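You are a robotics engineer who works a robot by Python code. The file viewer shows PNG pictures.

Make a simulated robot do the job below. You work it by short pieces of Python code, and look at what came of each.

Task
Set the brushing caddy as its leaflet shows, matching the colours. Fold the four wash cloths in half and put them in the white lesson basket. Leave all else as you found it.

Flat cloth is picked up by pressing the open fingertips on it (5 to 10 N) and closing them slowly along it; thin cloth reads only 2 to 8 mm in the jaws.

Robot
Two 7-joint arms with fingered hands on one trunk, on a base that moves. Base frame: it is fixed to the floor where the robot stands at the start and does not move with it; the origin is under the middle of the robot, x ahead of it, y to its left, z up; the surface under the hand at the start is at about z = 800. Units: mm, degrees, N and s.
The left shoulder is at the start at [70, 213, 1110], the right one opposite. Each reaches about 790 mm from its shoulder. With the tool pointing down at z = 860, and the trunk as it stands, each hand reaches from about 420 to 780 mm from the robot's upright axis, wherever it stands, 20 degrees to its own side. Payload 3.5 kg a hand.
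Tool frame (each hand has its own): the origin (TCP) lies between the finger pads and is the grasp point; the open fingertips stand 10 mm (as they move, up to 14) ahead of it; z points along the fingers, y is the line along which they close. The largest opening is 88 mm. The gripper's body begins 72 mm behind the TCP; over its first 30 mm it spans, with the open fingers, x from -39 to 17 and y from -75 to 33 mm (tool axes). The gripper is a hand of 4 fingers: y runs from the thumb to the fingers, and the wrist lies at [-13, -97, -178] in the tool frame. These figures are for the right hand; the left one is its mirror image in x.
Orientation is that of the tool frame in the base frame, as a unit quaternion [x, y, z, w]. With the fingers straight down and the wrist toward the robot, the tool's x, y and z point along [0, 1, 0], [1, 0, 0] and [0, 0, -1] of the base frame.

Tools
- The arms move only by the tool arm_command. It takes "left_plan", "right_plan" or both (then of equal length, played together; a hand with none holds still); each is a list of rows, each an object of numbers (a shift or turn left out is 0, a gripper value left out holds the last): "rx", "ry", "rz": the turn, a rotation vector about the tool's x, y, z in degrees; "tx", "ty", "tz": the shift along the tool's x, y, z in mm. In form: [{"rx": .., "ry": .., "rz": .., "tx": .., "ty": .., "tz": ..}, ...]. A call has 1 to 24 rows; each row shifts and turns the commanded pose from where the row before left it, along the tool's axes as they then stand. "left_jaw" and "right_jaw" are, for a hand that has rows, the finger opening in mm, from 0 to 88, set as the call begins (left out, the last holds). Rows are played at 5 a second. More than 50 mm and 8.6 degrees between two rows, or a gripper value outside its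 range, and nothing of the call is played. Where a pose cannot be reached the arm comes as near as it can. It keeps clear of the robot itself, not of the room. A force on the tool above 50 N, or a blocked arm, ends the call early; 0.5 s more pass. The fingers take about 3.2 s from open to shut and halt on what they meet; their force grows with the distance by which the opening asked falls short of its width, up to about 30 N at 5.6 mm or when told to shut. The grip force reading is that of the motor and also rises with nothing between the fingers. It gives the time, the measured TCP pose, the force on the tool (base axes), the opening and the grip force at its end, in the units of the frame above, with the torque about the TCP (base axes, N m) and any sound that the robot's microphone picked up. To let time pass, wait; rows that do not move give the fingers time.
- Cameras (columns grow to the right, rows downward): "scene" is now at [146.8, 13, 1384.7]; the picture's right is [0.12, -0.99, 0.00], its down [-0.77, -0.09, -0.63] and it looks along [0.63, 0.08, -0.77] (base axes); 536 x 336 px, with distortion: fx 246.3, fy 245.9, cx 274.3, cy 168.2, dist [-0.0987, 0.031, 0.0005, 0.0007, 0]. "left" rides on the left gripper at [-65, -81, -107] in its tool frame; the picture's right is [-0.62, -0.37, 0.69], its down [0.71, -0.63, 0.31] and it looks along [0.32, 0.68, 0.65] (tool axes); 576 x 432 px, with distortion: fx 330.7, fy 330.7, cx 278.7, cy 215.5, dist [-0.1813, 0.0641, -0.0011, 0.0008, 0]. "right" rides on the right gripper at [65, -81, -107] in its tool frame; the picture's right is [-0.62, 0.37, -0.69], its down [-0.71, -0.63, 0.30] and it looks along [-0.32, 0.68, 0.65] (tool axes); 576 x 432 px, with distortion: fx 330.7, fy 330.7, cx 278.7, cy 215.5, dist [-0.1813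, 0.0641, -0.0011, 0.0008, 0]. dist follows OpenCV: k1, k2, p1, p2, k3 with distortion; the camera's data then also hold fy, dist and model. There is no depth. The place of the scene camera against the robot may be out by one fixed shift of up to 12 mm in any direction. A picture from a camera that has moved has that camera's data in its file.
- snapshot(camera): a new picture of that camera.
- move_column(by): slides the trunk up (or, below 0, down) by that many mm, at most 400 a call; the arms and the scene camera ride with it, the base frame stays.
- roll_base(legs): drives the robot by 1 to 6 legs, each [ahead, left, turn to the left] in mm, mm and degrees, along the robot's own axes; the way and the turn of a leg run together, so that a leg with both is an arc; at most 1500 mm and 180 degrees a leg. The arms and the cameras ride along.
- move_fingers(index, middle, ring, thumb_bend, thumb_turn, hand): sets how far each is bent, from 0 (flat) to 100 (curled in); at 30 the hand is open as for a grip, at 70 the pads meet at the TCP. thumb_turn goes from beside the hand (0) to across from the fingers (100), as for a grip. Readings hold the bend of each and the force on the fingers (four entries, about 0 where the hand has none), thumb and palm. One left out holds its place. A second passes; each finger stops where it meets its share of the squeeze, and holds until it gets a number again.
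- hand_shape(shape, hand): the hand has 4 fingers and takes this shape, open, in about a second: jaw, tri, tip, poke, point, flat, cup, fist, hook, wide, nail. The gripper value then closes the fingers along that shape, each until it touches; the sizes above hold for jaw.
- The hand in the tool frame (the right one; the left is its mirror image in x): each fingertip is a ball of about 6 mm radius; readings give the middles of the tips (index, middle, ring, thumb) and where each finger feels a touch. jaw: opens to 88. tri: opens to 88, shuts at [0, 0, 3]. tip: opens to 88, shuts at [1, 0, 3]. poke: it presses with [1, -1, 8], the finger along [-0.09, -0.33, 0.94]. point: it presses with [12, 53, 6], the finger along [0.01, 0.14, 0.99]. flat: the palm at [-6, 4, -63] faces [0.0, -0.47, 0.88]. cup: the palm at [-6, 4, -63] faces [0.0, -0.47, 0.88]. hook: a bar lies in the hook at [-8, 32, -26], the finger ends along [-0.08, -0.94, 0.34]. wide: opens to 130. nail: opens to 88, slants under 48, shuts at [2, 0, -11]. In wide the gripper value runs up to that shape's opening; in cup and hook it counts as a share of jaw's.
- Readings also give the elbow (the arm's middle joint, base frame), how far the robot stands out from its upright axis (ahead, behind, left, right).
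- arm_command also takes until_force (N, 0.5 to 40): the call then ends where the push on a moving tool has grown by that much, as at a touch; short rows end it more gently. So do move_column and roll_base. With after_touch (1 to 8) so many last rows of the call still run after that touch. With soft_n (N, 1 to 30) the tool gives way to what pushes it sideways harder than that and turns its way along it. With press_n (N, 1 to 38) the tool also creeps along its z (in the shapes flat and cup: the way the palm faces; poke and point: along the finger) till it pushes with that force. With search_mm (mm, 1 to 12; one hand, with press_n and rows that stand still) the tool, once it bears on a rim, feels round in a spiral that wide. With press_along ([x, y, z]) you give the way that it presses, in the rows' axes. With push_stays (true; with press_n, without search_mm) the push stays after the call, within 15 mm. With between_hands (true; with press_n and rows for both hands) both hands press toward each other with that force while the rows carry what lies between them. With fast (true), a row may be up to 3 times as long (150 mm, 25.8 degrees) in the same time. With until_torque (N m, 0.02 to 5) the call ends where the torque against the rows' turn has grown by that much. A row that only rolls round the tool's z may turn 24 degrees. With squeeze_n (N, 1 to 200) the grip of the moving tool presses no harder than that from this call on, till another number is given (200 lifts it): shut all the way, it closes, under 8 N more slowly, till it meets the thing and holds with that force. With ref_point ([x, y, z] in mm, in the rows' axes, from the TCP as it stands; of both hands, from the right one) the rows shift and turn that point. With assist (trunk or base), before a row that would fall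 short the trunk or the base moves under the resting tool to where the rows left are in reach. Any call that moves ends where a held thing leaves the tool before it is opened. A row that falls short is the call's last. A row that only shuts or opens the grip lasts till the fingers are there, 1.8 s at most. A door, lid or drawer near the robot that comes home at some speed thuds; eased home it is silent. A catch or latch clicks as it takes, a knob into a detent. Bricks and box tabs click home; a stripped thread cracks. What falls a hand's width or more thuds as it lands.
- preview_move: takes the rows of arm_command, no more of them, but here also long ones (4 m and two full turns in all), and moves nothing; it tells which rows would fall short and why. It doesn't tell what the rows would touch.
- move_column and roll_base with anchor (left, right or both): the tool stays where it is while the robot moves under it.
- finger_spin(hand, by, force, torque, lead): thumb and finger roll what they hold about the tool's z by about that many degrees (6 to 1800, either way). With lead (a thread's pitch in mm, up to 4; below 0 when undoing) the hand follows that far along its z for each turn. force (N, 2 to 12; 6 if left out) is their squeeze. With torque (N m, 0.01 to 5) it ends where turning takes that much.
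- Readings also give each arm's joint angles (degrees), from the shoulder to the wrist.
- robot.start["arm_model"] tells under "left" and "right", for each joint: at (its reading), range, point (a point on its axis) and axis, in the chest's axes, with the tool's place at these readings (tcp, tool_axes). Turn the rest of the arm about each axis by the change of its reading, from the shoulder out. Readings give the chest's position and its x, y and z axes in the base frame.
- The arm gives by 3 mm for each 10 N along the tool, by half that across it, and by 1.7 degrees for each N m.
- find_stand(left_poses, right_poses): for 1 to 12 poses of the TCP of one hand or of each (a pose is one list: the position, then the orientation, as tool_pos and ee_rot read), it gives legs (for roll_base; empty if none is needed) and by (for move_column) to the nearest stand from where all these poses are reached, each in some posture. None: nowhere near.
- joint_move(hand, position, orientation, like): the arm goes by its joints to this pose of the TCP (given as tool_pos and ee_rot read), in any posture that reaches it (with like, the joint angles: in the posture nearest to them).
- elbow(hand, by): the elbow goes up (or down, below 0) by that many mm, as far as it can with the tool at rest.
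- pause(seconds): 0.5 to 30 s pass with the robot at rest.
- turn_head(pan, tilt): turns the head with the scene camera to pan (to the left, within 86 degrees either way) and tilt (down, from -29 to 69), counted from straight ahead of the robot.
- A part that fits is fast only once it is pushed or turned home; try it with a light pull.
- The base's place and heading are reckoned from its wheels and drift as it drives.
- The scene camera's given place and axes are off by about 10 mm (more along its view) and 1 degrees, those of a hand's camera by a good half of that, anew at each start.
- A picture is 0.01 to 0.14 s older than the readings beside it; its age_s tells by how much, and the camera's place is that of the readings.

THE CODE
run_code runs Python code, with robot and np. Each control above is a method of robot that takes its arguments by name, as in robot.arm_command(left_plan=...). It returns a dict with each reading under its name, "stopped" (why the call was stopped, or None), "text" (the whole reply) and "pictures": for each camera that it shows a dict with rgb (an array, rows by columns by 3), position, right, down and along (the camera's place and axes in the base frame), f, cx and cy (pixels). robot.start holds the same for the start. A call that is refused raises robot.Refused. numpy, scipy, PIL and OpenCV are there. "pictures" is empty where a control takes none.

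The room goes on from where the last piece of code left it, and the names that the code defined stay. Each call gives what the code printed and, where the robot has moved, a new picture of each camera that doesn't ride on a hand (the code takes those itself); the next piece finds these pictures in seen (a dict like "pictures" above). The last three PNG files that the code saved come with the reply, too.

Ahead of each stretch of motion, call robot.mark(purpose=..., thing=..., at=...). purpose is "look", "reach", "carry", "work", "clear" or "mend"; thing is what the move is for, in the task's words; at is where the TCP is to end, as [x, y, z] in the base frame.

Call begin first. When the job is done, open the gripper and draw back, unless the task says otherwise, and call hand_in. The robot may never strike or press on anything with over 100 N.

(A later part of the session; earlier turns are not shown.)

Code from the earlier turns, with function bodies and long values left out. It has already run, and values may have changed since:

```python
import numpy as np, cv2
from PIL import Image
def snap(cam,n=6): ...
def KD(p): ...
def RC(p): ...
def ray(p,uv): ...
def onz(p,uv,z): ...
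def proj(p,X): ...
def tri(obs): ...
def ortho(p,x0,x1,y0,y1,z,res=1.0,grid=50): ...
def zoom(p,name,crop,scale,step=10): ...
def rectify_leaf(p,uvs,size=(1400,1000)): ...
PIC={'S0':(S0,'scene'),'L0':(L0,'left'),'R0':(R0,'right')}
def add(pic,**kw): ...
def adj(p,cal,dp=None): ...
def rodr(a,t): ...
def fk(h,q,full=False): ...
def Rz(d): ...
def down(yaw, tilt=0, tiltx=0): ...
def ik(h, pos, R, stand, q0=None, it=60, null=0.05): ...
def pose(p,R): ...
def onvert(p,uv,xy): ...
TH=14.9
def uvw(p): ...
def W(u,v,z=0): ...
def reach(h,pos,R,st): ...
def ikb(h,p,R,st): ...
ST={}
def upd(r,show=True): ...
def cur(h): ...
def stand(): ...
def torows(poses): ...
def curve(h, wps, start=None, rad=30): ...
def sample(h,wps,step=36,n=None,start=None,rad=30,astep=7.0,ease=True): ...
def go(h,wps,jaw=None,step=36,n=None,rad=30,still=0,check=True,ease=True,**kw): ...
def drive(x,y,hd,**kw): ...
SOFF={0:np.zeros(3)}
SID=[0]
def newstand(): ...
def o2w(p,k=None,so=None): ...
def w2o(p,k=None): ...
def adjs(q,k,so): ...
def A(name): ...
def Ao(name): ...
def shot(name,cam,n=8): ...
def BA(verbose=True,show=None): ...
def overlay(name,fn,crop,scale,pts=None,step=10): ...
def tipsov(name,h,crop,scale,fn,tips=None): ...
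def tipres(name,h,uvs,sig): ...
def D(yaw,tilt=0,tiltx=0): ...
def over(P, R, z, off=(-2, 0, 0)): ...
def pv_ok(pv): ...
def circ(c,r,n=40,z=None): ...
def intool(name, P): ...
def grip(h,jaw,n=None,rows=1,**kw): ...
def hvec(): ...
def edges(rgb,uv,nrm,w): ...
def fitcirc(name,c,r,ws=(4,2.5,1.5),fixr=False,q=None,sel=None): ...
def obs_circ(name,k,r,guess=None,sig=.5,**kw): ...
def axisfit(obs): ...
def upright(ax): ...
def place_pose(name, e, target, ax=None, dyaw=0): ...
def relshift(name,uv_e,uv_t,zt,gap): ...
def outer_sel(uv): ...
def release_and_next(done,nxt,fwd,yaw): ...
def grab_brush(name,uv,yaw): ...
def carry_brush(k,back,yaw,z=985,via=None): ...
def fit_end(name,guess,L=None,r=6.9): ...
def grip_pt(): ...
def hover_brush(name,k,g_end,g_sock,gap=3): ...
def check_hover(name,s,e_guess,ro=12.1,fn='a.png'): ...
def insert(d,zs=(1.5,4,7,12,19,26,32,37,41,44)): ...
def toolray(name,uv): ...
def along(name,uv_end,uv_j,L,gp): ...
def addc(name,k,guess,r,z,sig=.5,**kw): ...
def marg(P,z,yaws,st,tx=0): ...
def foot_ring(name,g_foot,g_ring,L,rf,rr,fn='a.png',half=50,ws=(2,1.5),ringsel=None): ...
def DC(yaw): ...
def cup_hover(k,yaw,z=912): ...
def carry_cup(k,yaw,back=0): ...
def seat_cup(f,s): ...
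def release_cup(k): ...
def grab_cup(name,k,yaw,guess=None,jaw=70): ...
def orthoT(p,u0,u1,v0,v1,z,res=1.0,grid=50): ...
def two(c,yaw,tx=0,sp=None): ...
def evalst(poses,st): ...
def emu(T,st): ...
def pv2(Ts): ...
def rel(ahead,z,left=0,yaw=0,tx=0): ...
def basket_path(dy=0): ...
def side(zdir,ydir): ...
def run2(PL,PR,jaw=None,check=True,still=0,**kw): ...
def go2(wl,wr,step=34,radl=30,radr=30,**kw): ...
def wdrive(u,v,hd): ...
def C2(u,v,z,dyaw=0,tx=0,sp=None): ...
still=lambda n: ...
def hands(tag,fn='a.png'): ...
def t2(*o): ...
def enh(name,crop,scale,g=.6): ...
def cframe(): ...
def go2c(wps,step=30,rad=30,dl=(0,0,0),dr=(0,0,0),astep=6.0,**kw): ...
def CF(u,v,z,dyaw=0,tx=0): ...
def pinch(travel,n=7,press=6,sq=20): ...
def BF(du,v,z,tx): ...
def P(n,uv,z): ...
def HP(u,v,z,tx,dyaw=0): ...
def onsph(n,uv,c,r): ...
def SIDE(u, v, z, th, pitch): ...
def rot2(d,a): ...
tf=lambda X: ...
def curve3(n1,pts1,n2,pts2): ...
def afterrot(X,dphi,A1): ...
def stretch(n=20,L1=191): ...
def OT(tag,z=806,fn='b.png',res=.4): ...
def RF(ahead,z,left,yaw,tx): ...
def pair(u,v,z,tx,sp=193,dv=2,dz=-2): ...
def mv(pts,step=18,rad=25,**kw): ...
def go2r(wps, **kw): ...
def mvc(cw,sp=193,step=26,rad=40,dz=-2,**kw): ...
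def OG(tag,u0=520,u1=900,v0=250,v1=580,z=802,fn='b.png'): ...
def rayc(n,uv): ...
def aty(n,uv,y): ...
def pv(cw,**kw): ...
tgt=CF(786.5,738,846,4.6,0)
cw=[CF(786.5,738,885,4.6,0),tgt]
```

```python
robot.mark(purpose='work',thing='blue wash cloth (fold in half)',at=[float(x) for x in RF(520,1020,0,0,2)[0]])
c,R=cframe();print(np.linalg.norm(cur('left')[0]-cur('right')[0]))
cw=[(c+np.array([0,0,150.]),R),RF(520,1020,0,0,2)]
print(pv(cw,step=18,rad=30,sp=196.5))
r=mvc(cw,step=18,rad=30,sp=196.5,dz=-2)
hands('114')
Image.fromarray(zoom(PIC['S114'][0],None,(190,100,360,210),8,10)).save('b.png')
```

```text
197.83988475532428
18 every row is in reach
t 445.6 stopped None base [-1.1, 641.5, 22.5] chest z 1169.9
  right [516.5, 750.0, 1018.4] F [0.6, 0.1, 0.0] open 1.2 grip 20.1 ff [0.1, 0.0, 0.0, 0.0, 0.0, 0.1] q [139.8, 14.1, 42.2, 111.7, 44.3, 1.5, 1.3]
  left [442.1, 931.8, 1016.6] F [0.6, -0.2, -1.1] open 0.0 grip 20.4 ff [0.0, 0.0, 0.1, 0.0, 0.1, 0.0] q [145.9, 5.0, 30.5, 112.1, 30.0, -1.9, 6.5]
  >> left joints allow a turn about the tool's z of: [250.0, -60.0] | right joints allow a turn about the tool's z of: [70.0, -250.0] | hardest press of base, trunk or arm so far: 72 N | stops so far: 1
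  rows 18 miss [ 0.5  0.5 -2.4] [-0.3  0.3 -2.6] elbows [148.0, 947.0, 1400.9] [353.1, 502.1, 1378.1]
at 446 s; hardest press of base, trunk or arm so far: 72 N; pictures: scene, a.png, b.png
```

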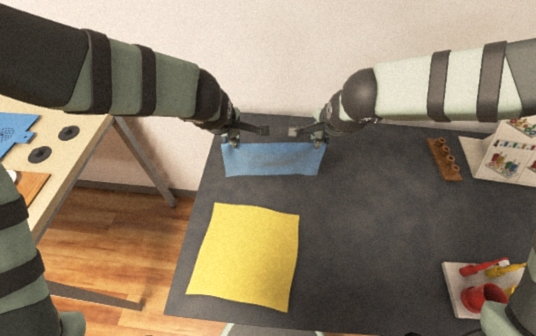

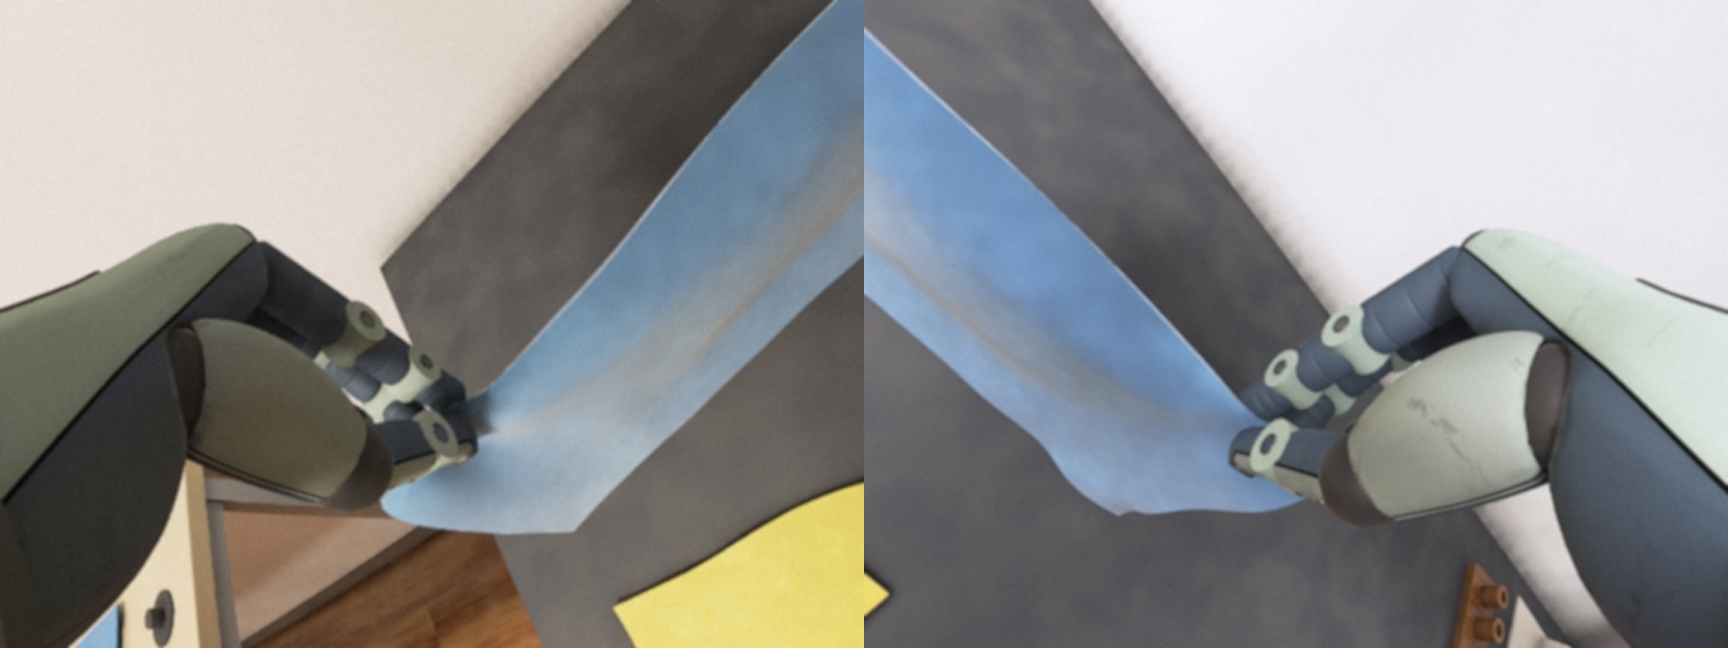

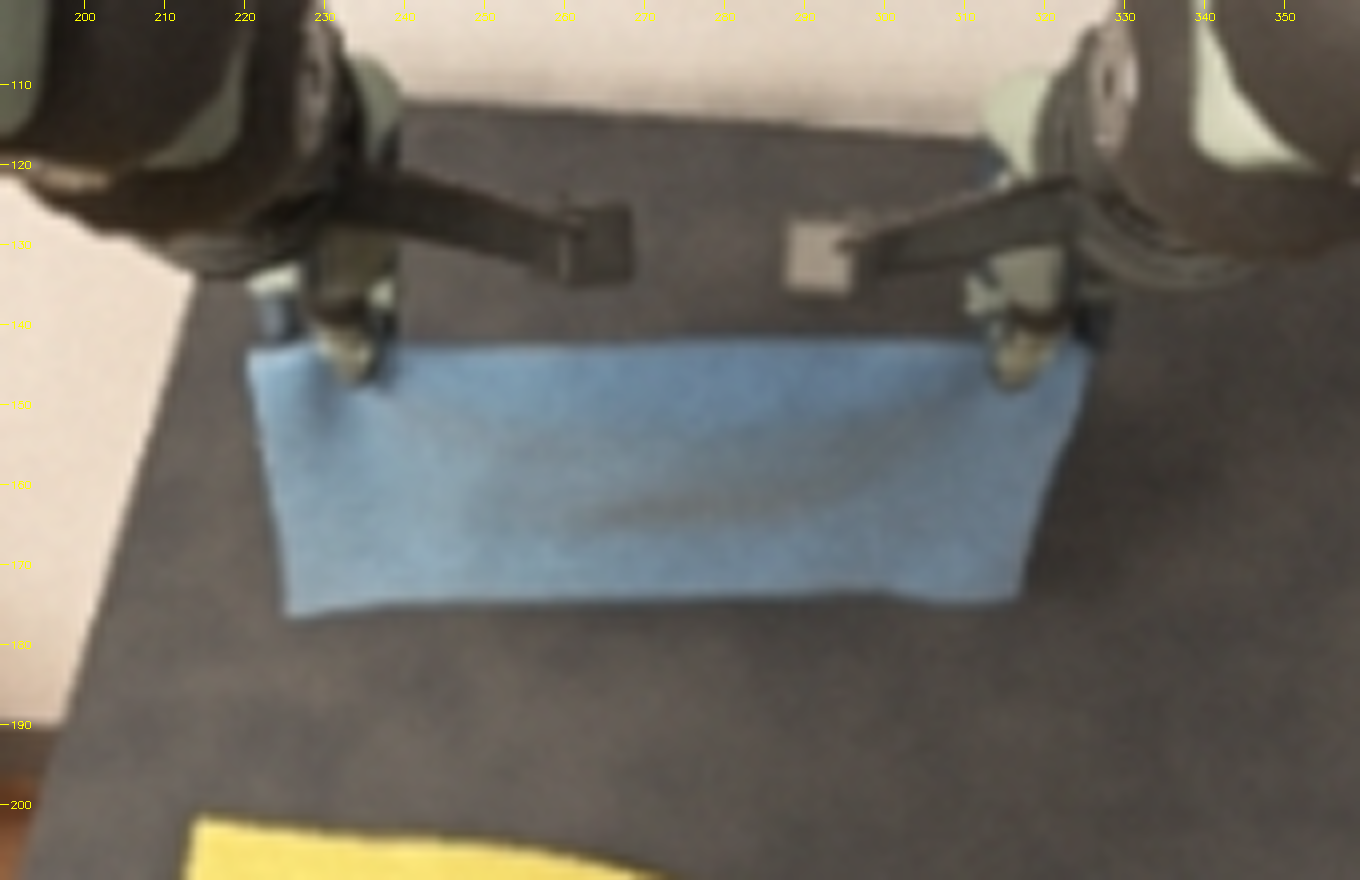

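```python
def arc(s0,s1,ahead=520,n=8):
    u0,v0,h0=s0;u1,v1,h1=s1;th=np.radians(h1-h0);R0=Rz(h0)[:2,:2];d=R0.T@np.array([u1-u0,v1-v0])
    Vm=lambda a:np.array([[np.sin(a),-(1-np.cos(a))],[1-np.cos(a),np.sin(a)]])/a if abs(a)>1e-6 else np.eye(2)
    w=np.linalg.solve(Vm(th),d)
    for t in np.linspace(0,1,n+1):
        b=np.array([u0,v0])+R0@(Vm(th*t)@w*t);Rh=Rz(h0+np.degrees(th*t))[:2,:2]
        print(b.round(),round(h0+np.degrees(th*t)),'cloth L',(b+Rh@[ahead,128]).round(),'R',(b+Rh@[ahead,-128]).round())
arc((160,610,8),(190,-25,-38));print();arc((155,410,-1),(190,-60,-38))
```

```text
[160. 610.] 8 cloth L [657. 809.] R [693. 556.]
[192. 535.] 2 cloth L [706. 683.] R [716. 427.]
[216. 457.] -4 cloth L [742. 553.] R [727. 297.]
[232. 377.] -9 cloth L [765. 420.] R [724. 167.]
[240. 296.] -15 cloth L [775. 285.] R [709.  37.]
[239. 214.] -21 cloth L [771. 149.] R [680. -90.]
[231. 133.] -27 cloth L [753.  15.] R [ 639. -214.]
[214.  53.] -32 cloth L [ 723. -116.] R [ 586. -333.]
[190. -25.] -38 cloth L [ 679. -244.] R [ 521. -446.]

[155. 410.] -1 cloth L [677. 529.] R [673. 273.]
[176. 354.] -6 cloth L [706. 430.] R [681. 175.]
[192. 296.] -10 cloth L [727. 330.] R [681.  78.]
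[204. 237.] -15 cloth L [739. 228.] R [674. -20.]
[211. 178.] -20 cloth L [744. 125.] R [ 658. -116.]
[213. 118.] -24 cloth L [740.  22.] R [ 635. -211.]
[210.  58.] -29 cloth L [727. -80.] R [ 604. -304.]
[202.  -1.] -33 cloth L [ 707. -181.] R [ 566. -394.]
[190. -60.] -38 cloth L [ 679. -279.] R [ 521. -481.]
at 446 s; hardest press of base, trunk or arm so far: 72 N; pictures: none, as the robot has not moved
```

```python
def wdriveN(pts):
    b=list(ST['robot x, y, heading']);legs=[]
    for u,v,hd in pts:
        p=w2o(W(u,v));h=TH+hd-SOFF[SID[0]][2]
        d=Rz(b[2]).T[:2,:2]@(p[:2]-np.array(b[:2]));th=np.radians(h-b[2])
        if abs(th)>1e-4:
            Vm=np.array([[np.sin(th),-(1-np.cos(th))],[1-np.cos(th),np.sin(th)]])/th;d=np.linalg.solve(Vm,d)
        legs.append([float(d[0]),float(d[1]),float(np.degrees(th))]);b=[p[0],p[1],h]
    print(np.round(legs,1))
    r=upd(robot.roll_base(legs=legs));newstand();return r
arc((160,610,8),(170,300,-14),n=3);arc((170,300,-14),(188,-25,-38),n=4)
robot.mark(purpose='carry',thing='blue wash cloth',at=[float(x) for x in w2o(W(598,-345,1020))])
r=wdriveN([(170,300,-14),(188,-25,-38)])
hands('115')
Image.fromarray(np.hstack([orthoT(A(k+'115'),370,750,-510,-210,855,0.5) for k in 'LRS'])).save('b.png')
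print(uvw(o2w(cur('left')[0])),uvw(o2w(cur('right')[0])))
```

```text
[160. 610.] 8 cloth L [657. 809.] R [693. 556.]
[177. 507.] 1 cloth L [695. 641.] R [698. 385.]
[180. 403.] -7 cloth L [711. 470.] R [682. 216.]
[170. 300.] -14 cloth L [706. 298.] R [644.  50.]
[170. 300.] -14 cloth L [706. 298.] R [644.  50.]
[187. 220.] -20 cloth L [720. 162.] R [632. -78.]
[196. 138.] -26 cloth L [720.  26.] R [ 607. -205.]
[196.  57.] -32 cloth L [ 705. -110.] R [ 569. -328.]
[188. -25.] -38 cloth L [ 677. -244.] R [ 519. -446.]
[[  23.  -320.8  -21.3]
 [ 159.8 -286.3  -24. ]]
t 450.5 stopped None base [193.0, 21.4, -22.6] chest z 1169.6
  right [633.4, -272.6, 1018.0] F [0.4, -0.3, -0.2] open 1.1 grip 20.1 ff [0.1, 0.0, 0.0, 0.0, 0.0, 0.0] q [139.8, 14.2, 42.1, 111.9, 44.3, 1.6, 1.3]
  left [709.9, -91.1, 1016.6] F [-0.1, -0.4, -1.0] open 0.0 grip 20.0 ff [0.0, 0.0, 0.1, 0.0, 0.0, 0.1] q [145.9, 5.0, 30.5, 112.1, 30.1, -1.9, 6.6]
  >> hardest press of base, trunk or arm so far: 72 N | stops so far: 1
[ 660.16970463 -273.35350165 1016.6       ] [ 538.83466718 -428.50603526 1018.        ]
at 451 s; hardest press of base, trunk or arm so far: 72 N; pictures: scene, a.png, b.png
```

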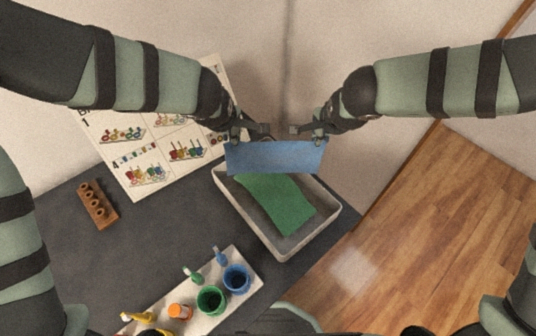

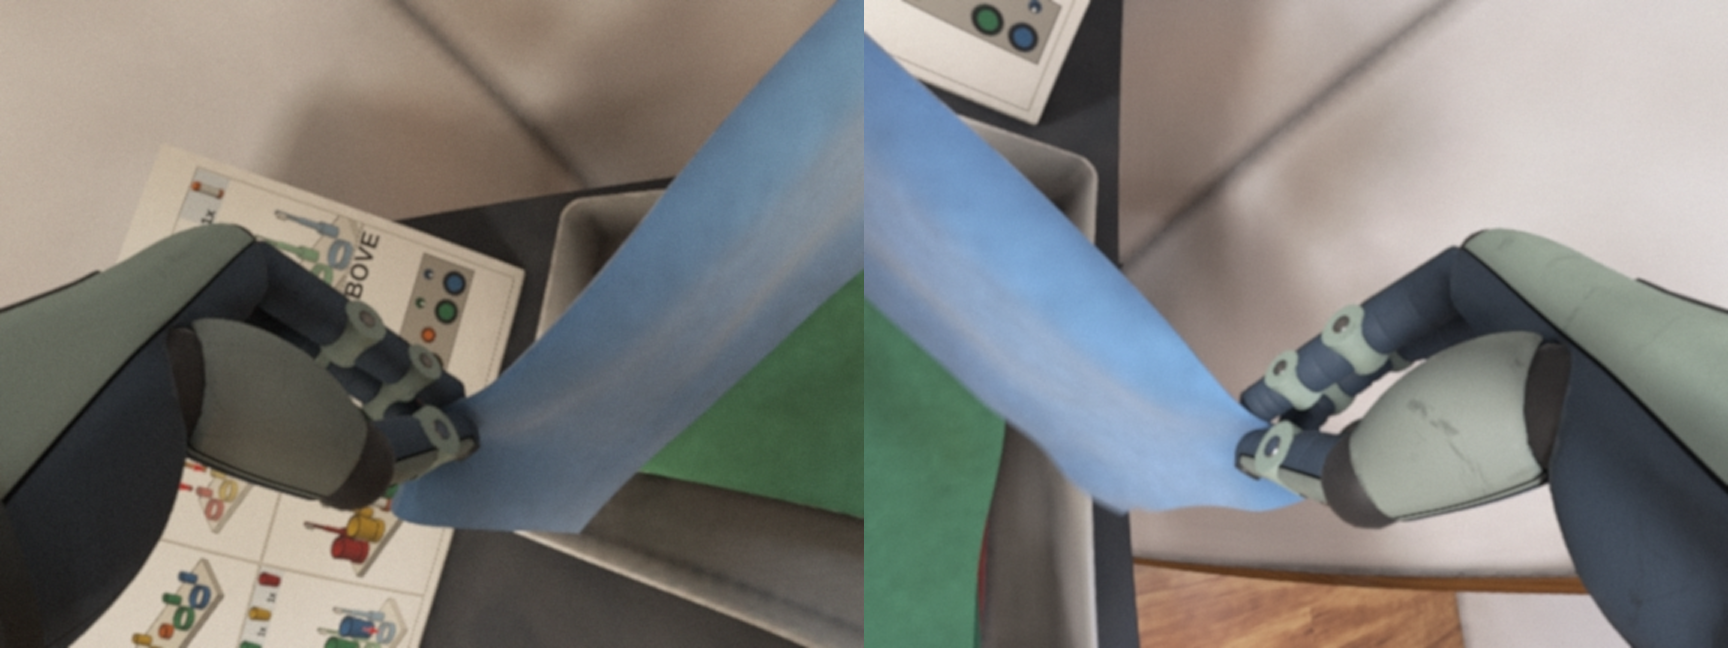

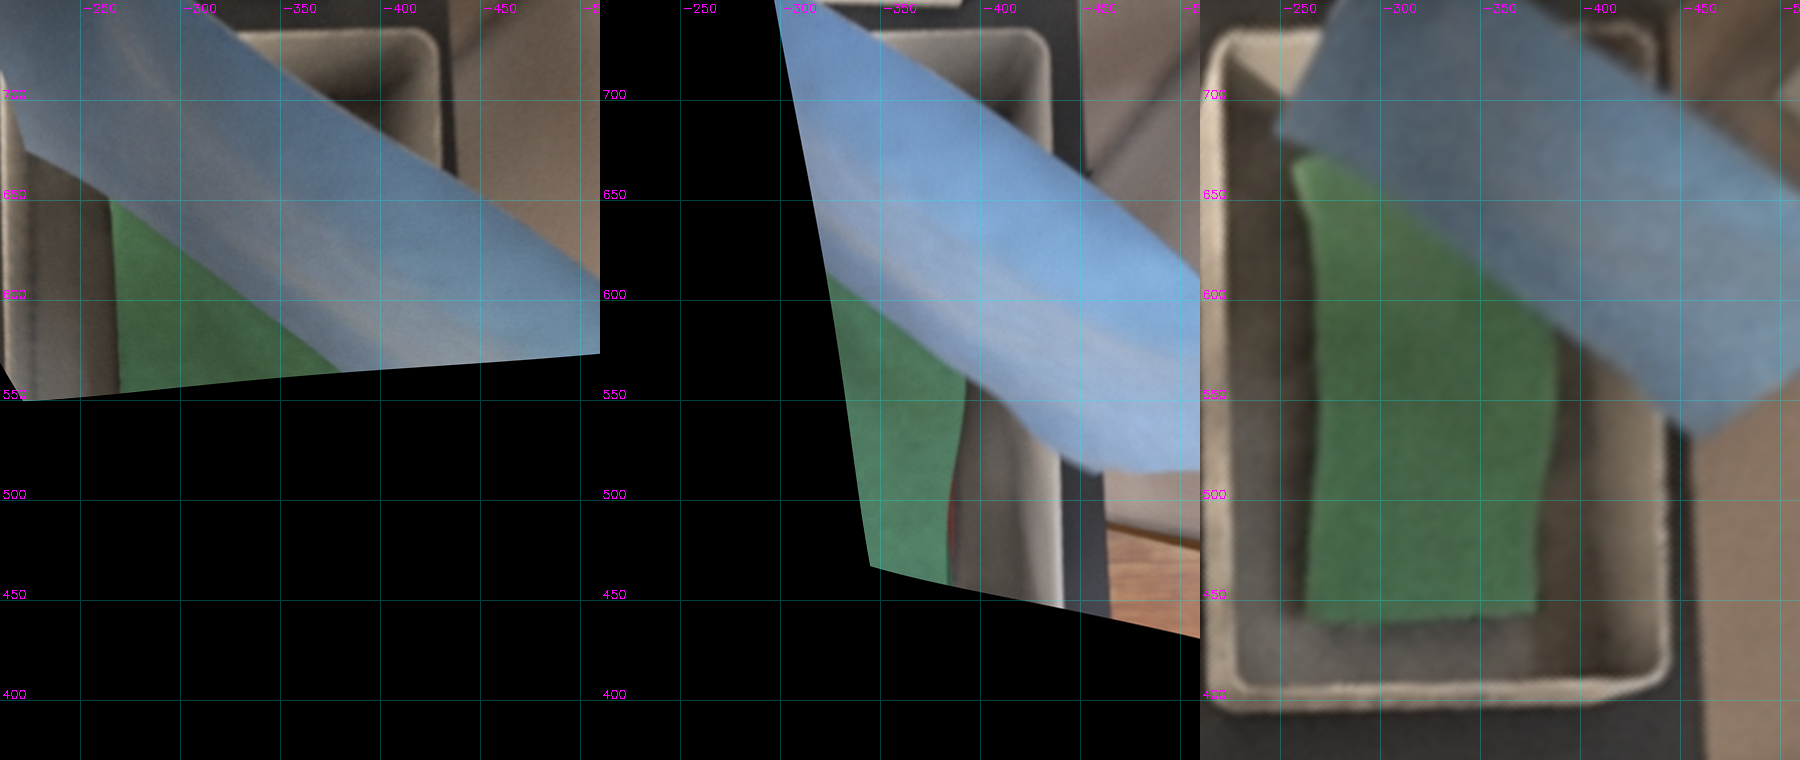

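```python
for tx in(0,2,3):
    cw=[HP(570,-475,992,0,1),HP(570,-475,936,0,1),HP(570,-386,902,tx/2,1),HP(570,-341,880,tx,1),HP(570,-313,863,tx,1),HP(570,-288,846,tx,1)]
    print(tx,pv(cw,step=28,rad=22,sp=195))
```

```text
0 19 every row is in reach
2 19 every row is in reach
3 19 every row is in reach
at 453 s; hardest press of base, trunk or arm so far: 72 N; pictures: scene
```

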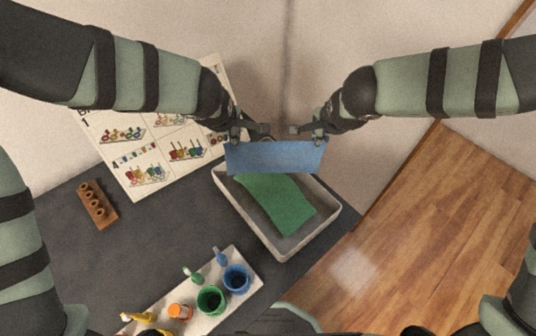

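```python
robot.mark(purpose='carry',thing='blue wash cloth',at=[float(x) for x in HP(570,-294,848,2,1)[0]])
r=mvc([HP(570,-475,992,0,1),HP(570,-475,936,0,1),HP(570,-386,902,1,1),HP(570,-341,881,2,1),HP(570,-312,864,2,1)],step=21,rad=22,sp=195.5)
hands('116');OT('116',828)
```

```text
t 457.7 stopped None base [193.0, 21.4, -22.6] chest z 1169.4
  right [538.9, -177.8, 864.8] F [1.6, -0.2, 0.0] open 1.0 grip 20.1 ff [0.1, 0.0, 0.0, 0.0, 0.0, 0.1] q [117.6, -18.9, 49.2, 111.0, 70.8, -4.9, 81.6]
  left [726.5, -124.1, 862.2] F [-0.7, -1.0, -1.0] open 0.0 grip 20.1 ff [0.0, 0.0, 0.0, 0.0, 0.0, 0.1] q [116.7, 8.3, 17.9, 91.7, -8.2, -4.7, -51.8]
  >> left joints allow a turn about the tool's z of: [90.0, -110.0] | right joints allow a turn about the tool's z of: [150.0, -240.0] | hardest press of base, trunk or arm so far: 72 N | stops so far: 1
  rows 21 miss [-0.4  0.6 -0.8] [-0.2  1.5 -0.2] elbows [604.1, 116.0, 1277.0] [449.8, -192.1, 1279.0]
at 458 s; hardest press of base, trunk or arm so far: 72 N; pictures: scene, a.png, b.png
```

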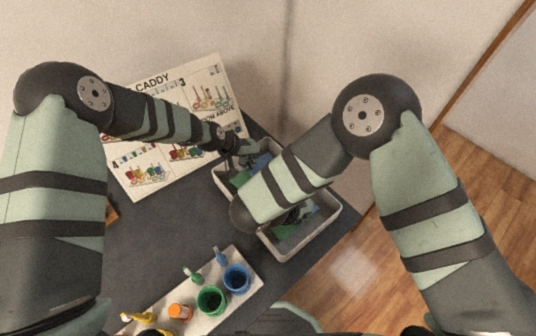

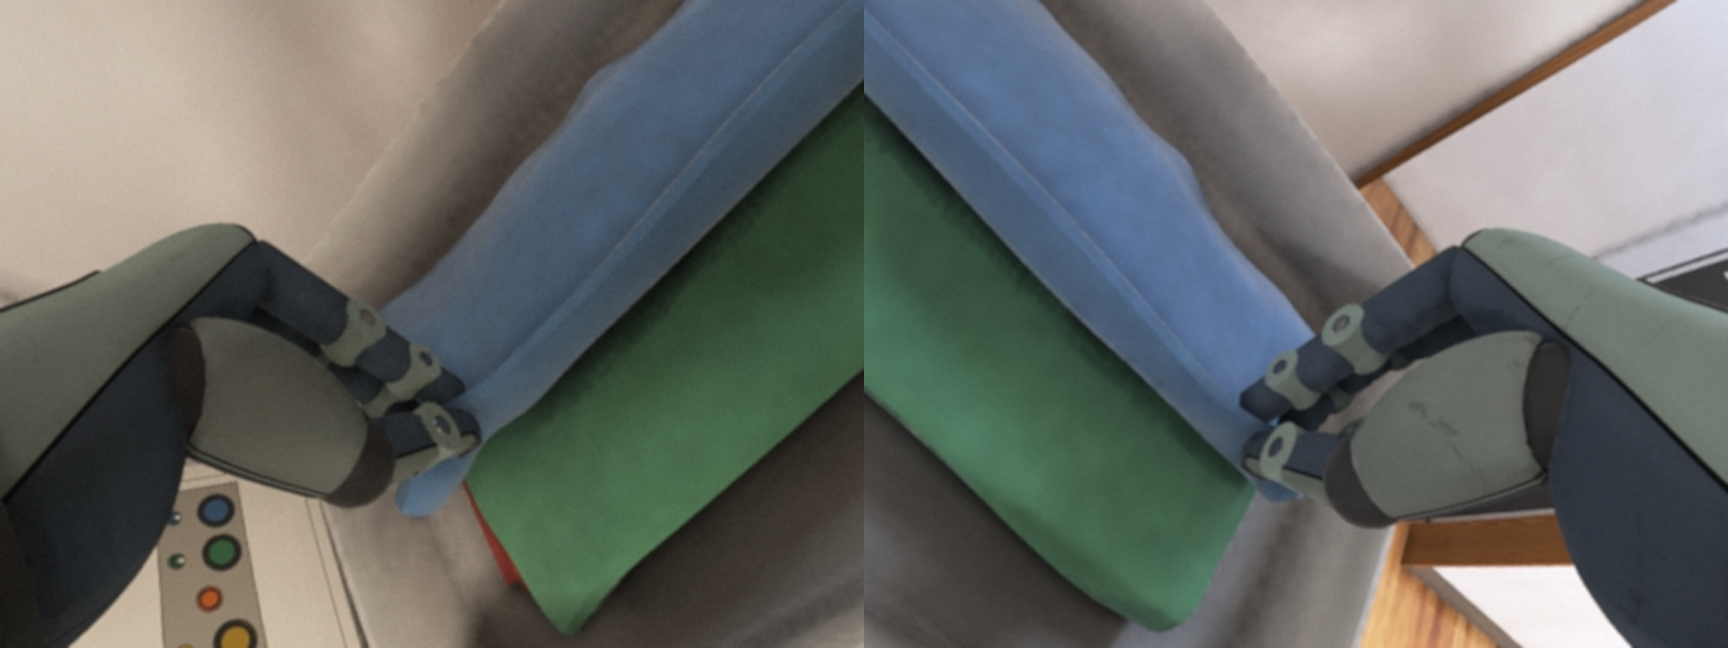

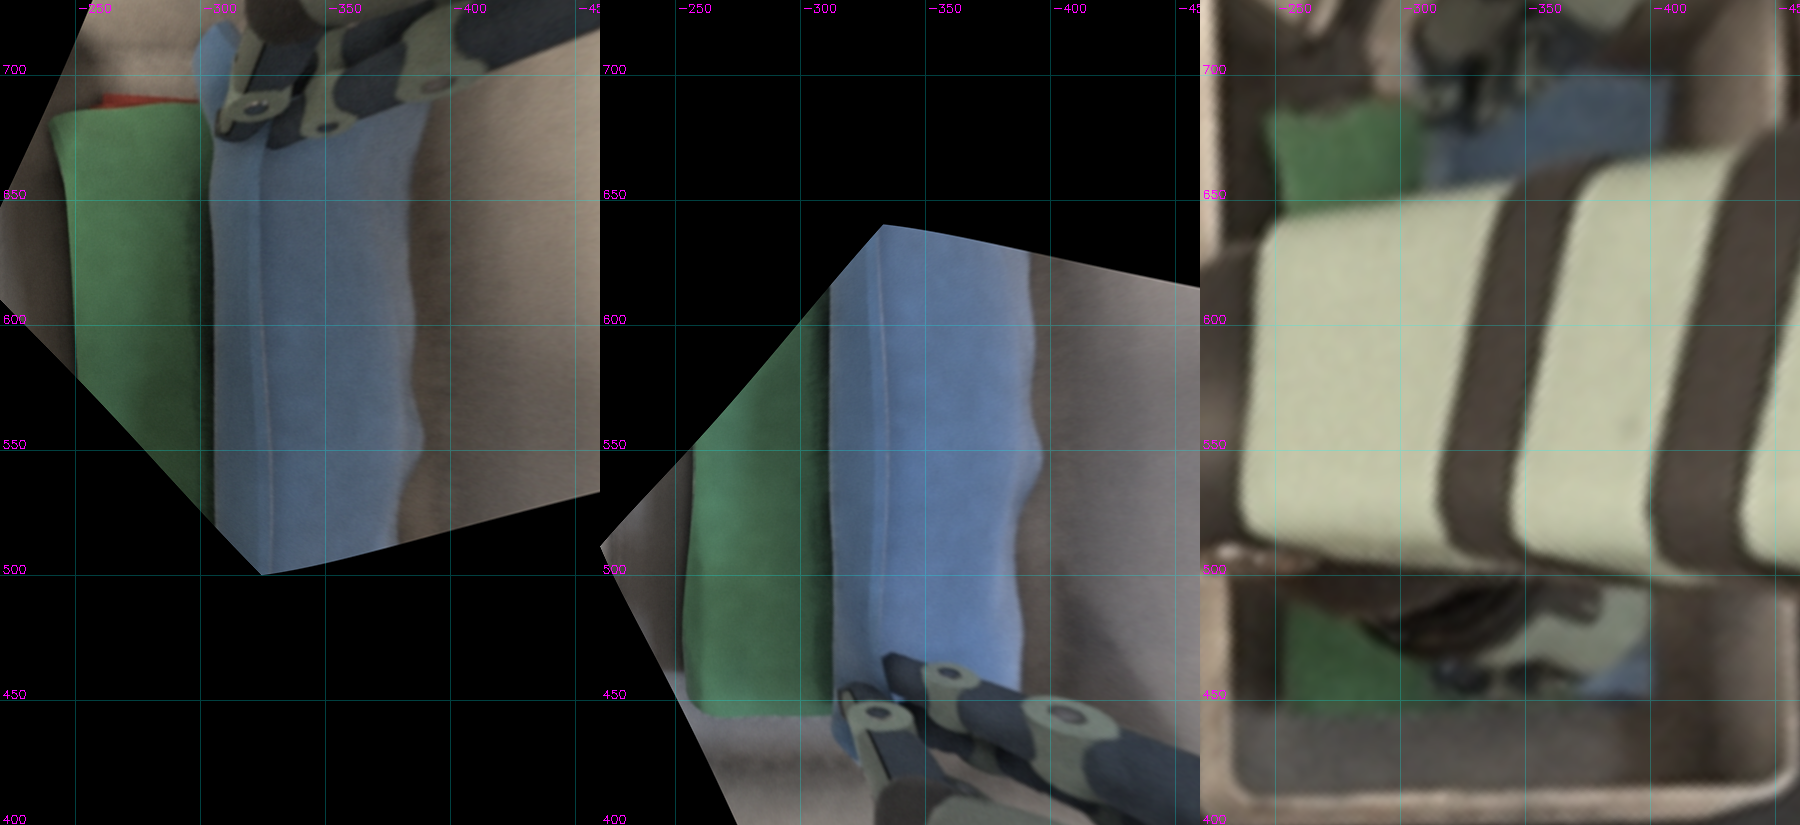

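```python
r=mvc([HP(570,-287,849,2,1)],step=9,sp=194.5)
robot.mark(purpose='clear',thing='blue wash cloth',at=[float(x) for x in HP(570,-320,955,2,1)[0]])
r=upd(robot.arm_command(left_plan=still(1),right_plan=still(1),left_jaw=30,right_jaw=30))
hands('117','c.png')
cw=[HP(570,-280,854,3,1),HP(570,-282,888,3,1),HP(570,-320,955,3,1)]
print(pv(cw,step=16,rad=6))
r=mvc(cw,step=16,rad=6,sp=195,dz=0)
hands('118');OT('118',830)
```

```text
t 459.2 stopped None base [193.0, 21.4, -22.6] chest z 1169.9
  right [533.9, -155.3, 850.2] F [0.9, -0.4, 0.6] open 1.0 grip 19.7 ff [0.0, 0.0, 0.1, 0.0, 0.0, 0.0] q [113.4, -21.9, 50.9, 108.1, 73.8, -4.4, 82.9]
  left [720.8, -101.1, 848.1] F [-1.2, -0.9, -0.7] open 0.0 grip 20.2 ff [0.0, 0.0, 0.1, 0.0, 0.1, 0.0] q [116.2, 10.7, 15.8, 95.3, -10.2, -1.4, -55.0]
  >> left joints allow a turn about the tool's z of: [100.0, -120.0] | right joints allow a turn about the tool's z of: [140.0, -70.0] | hardest press of base, trunk or arm so far: 72 N | stops so far: 1
  rows 5 miss [ 1.  -0.3  0.1] [ 0.8 -0.3  0.2] elbows [609.1, 128.1, 1273.9] [457.0, -179.1, 1258.9]
t 460.7 stopped None base [193.0, 21.4, -22.6] chest z 1169.9
  right [533.7, -155.3, 850.2] F [-0.1, -0.3, 0.3] open 30.4 grip 0.1 ff [0.0, 0.0, 0.0, 0.1, 0.0, 0.0] q [113.4, -21.9, 50.9, 108.2, 73.8, -4.4, 82.9]
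  left [720.8, -101.1, 848.3] F [0.1, -0.5, -1.1] open 30.5 grip 0.1 ff [0.1, 0.1, 0.1, 0.0, 0.1, 0.0] q [116.2, 10.7, 15.8, 95.3, -10.2, -1.4, -55.0]
  >> left joints allow a turn about the tool's z of: [100.0, -120.0] | right joints allow a turn about the tool's z of: [140.0, -70.0] | hardest press of base, trunk or arm so far: 72 N | stops so far: 1
9 every row is in reach
t 462.8 stopped None base [193.0, 21.4, -22.6] chest z 1168.9
  right [540.4, -186.6, 954.8] F [0.1, 0.0, 0.0] open 30.2 grip 0.0 ff [0.0, 0.0, 0.0, 0.0, 0.0, 0.1] q [134.2, -11.5, 55.1, 117.1, 68.6, -16.2, 75.4]
  left [727.9, -132.9, 955.8] F [-0.1, -0.5, -1.1] open 30.5 grip 0.0 ff [0.0, 0.0, 0.0, 0.1, 0.0, 0.1] q [130.3, 7.5, 19.6, 94.5, -4.7, -14.2, -45.9]
  >> left joints allow a turn about the tool's z of: [90.0, -90.0] | right joints allow a turn about the tool's z of: [140.0, -250.0] | hardest press of base, trunk or arm so far: 72 N | stops so far: 1
  rows 9 miss [-0.8 -0.3  0.8] [-1.   0.3 -0.2] elbows [572.0, 124.1, 1338.8] [404.8, -209.9, 1355.8]
at 463 s; hardest press of base, trunk or arm so far: 72 N; pictures: scene, c.png, a.png, b.png
```

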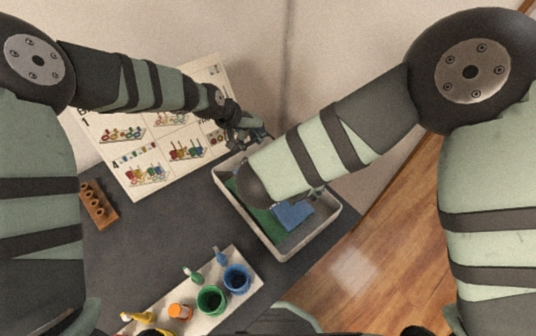

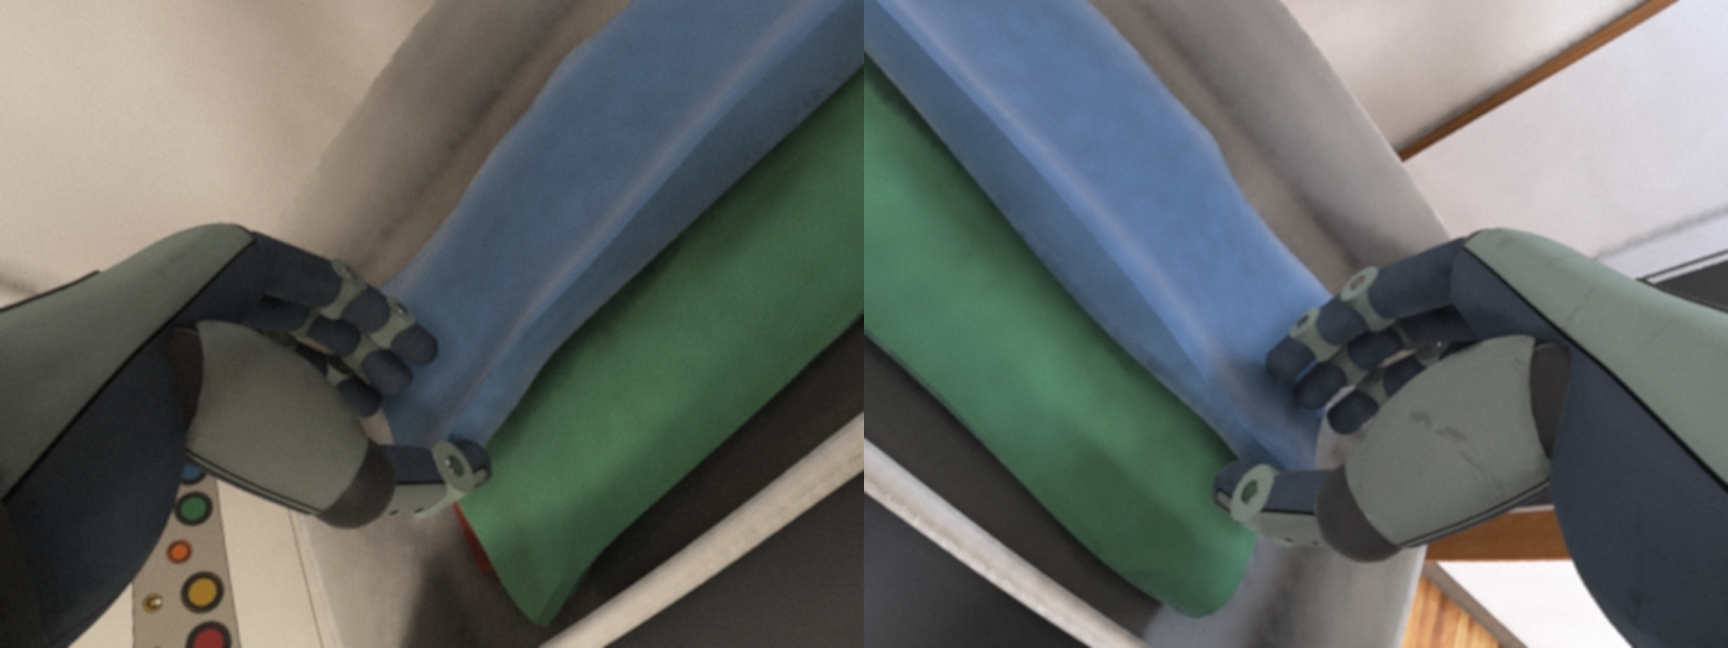

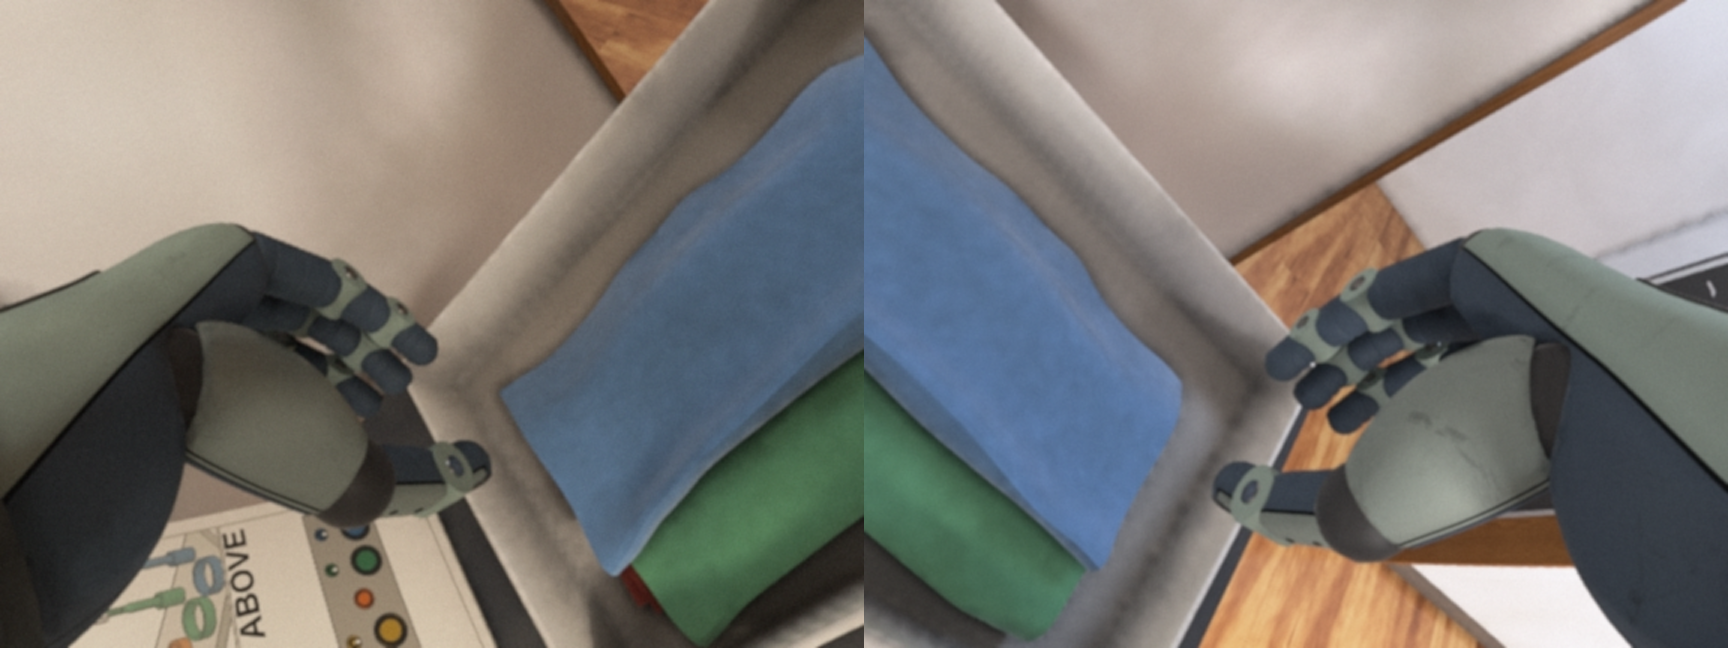

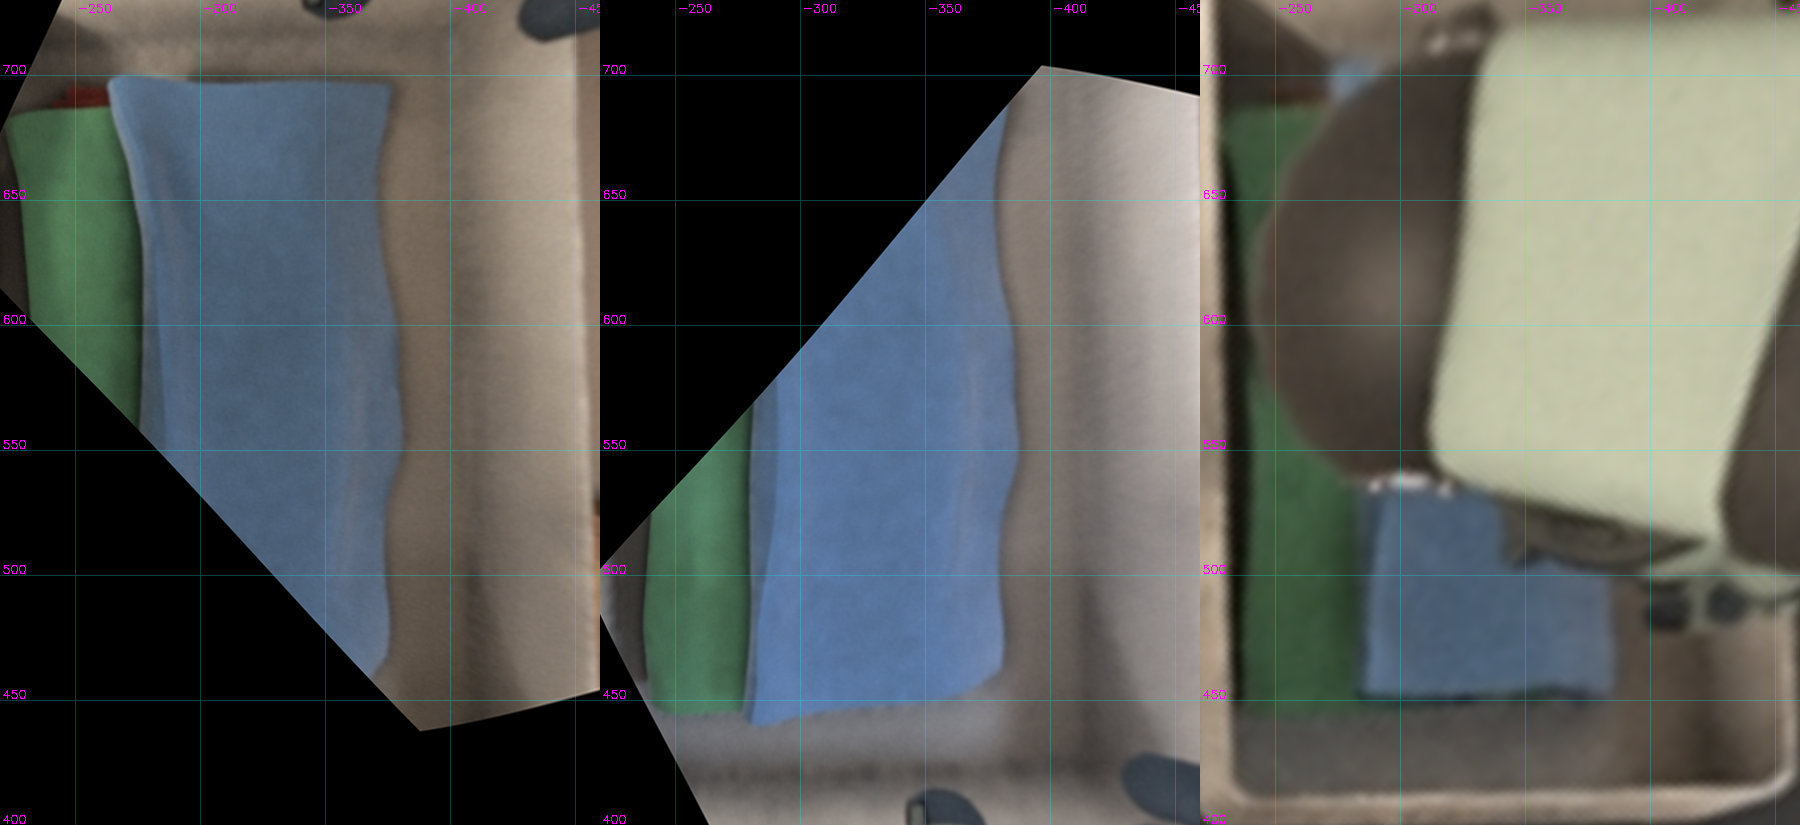

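```python
Image.fromarray(np.hstack([enh('L118',(300,200,576,432),3.2,.75),enh('R118',(0,200,276,432),3.2,.75)])).save('a.png')
Image.fromarray(enh('S118',(230,170,340,265),11,.8)).save('b.png')
# profile strips: ortho of the same cloth from the two heights at several z
rows=[]
for z in(810,825,840,855):
    rows.append(np.vstack([orthoT(A(n),560,620,-420,-210,z,0.47) for n in('L117','L118')]))
Image.fromarray(np.hstack(rows)).save('c.png')
for n in('L117','L118','R117','R118','S118'):print(n,uvw(np.array(A(n)['position'])).round())
```

```text
L117 [ 604. -205.  957.]
L118 [ 602. -241. 1066.]
R117 [ 534. -213.  955.]
R118 [ 533. -248. 1061.]
S118 [ 304. -105. 1456.]
at 463 s; hardest press of base, trunk or arm so far: 72 N; pictures: a.png, b.png, c.png
```

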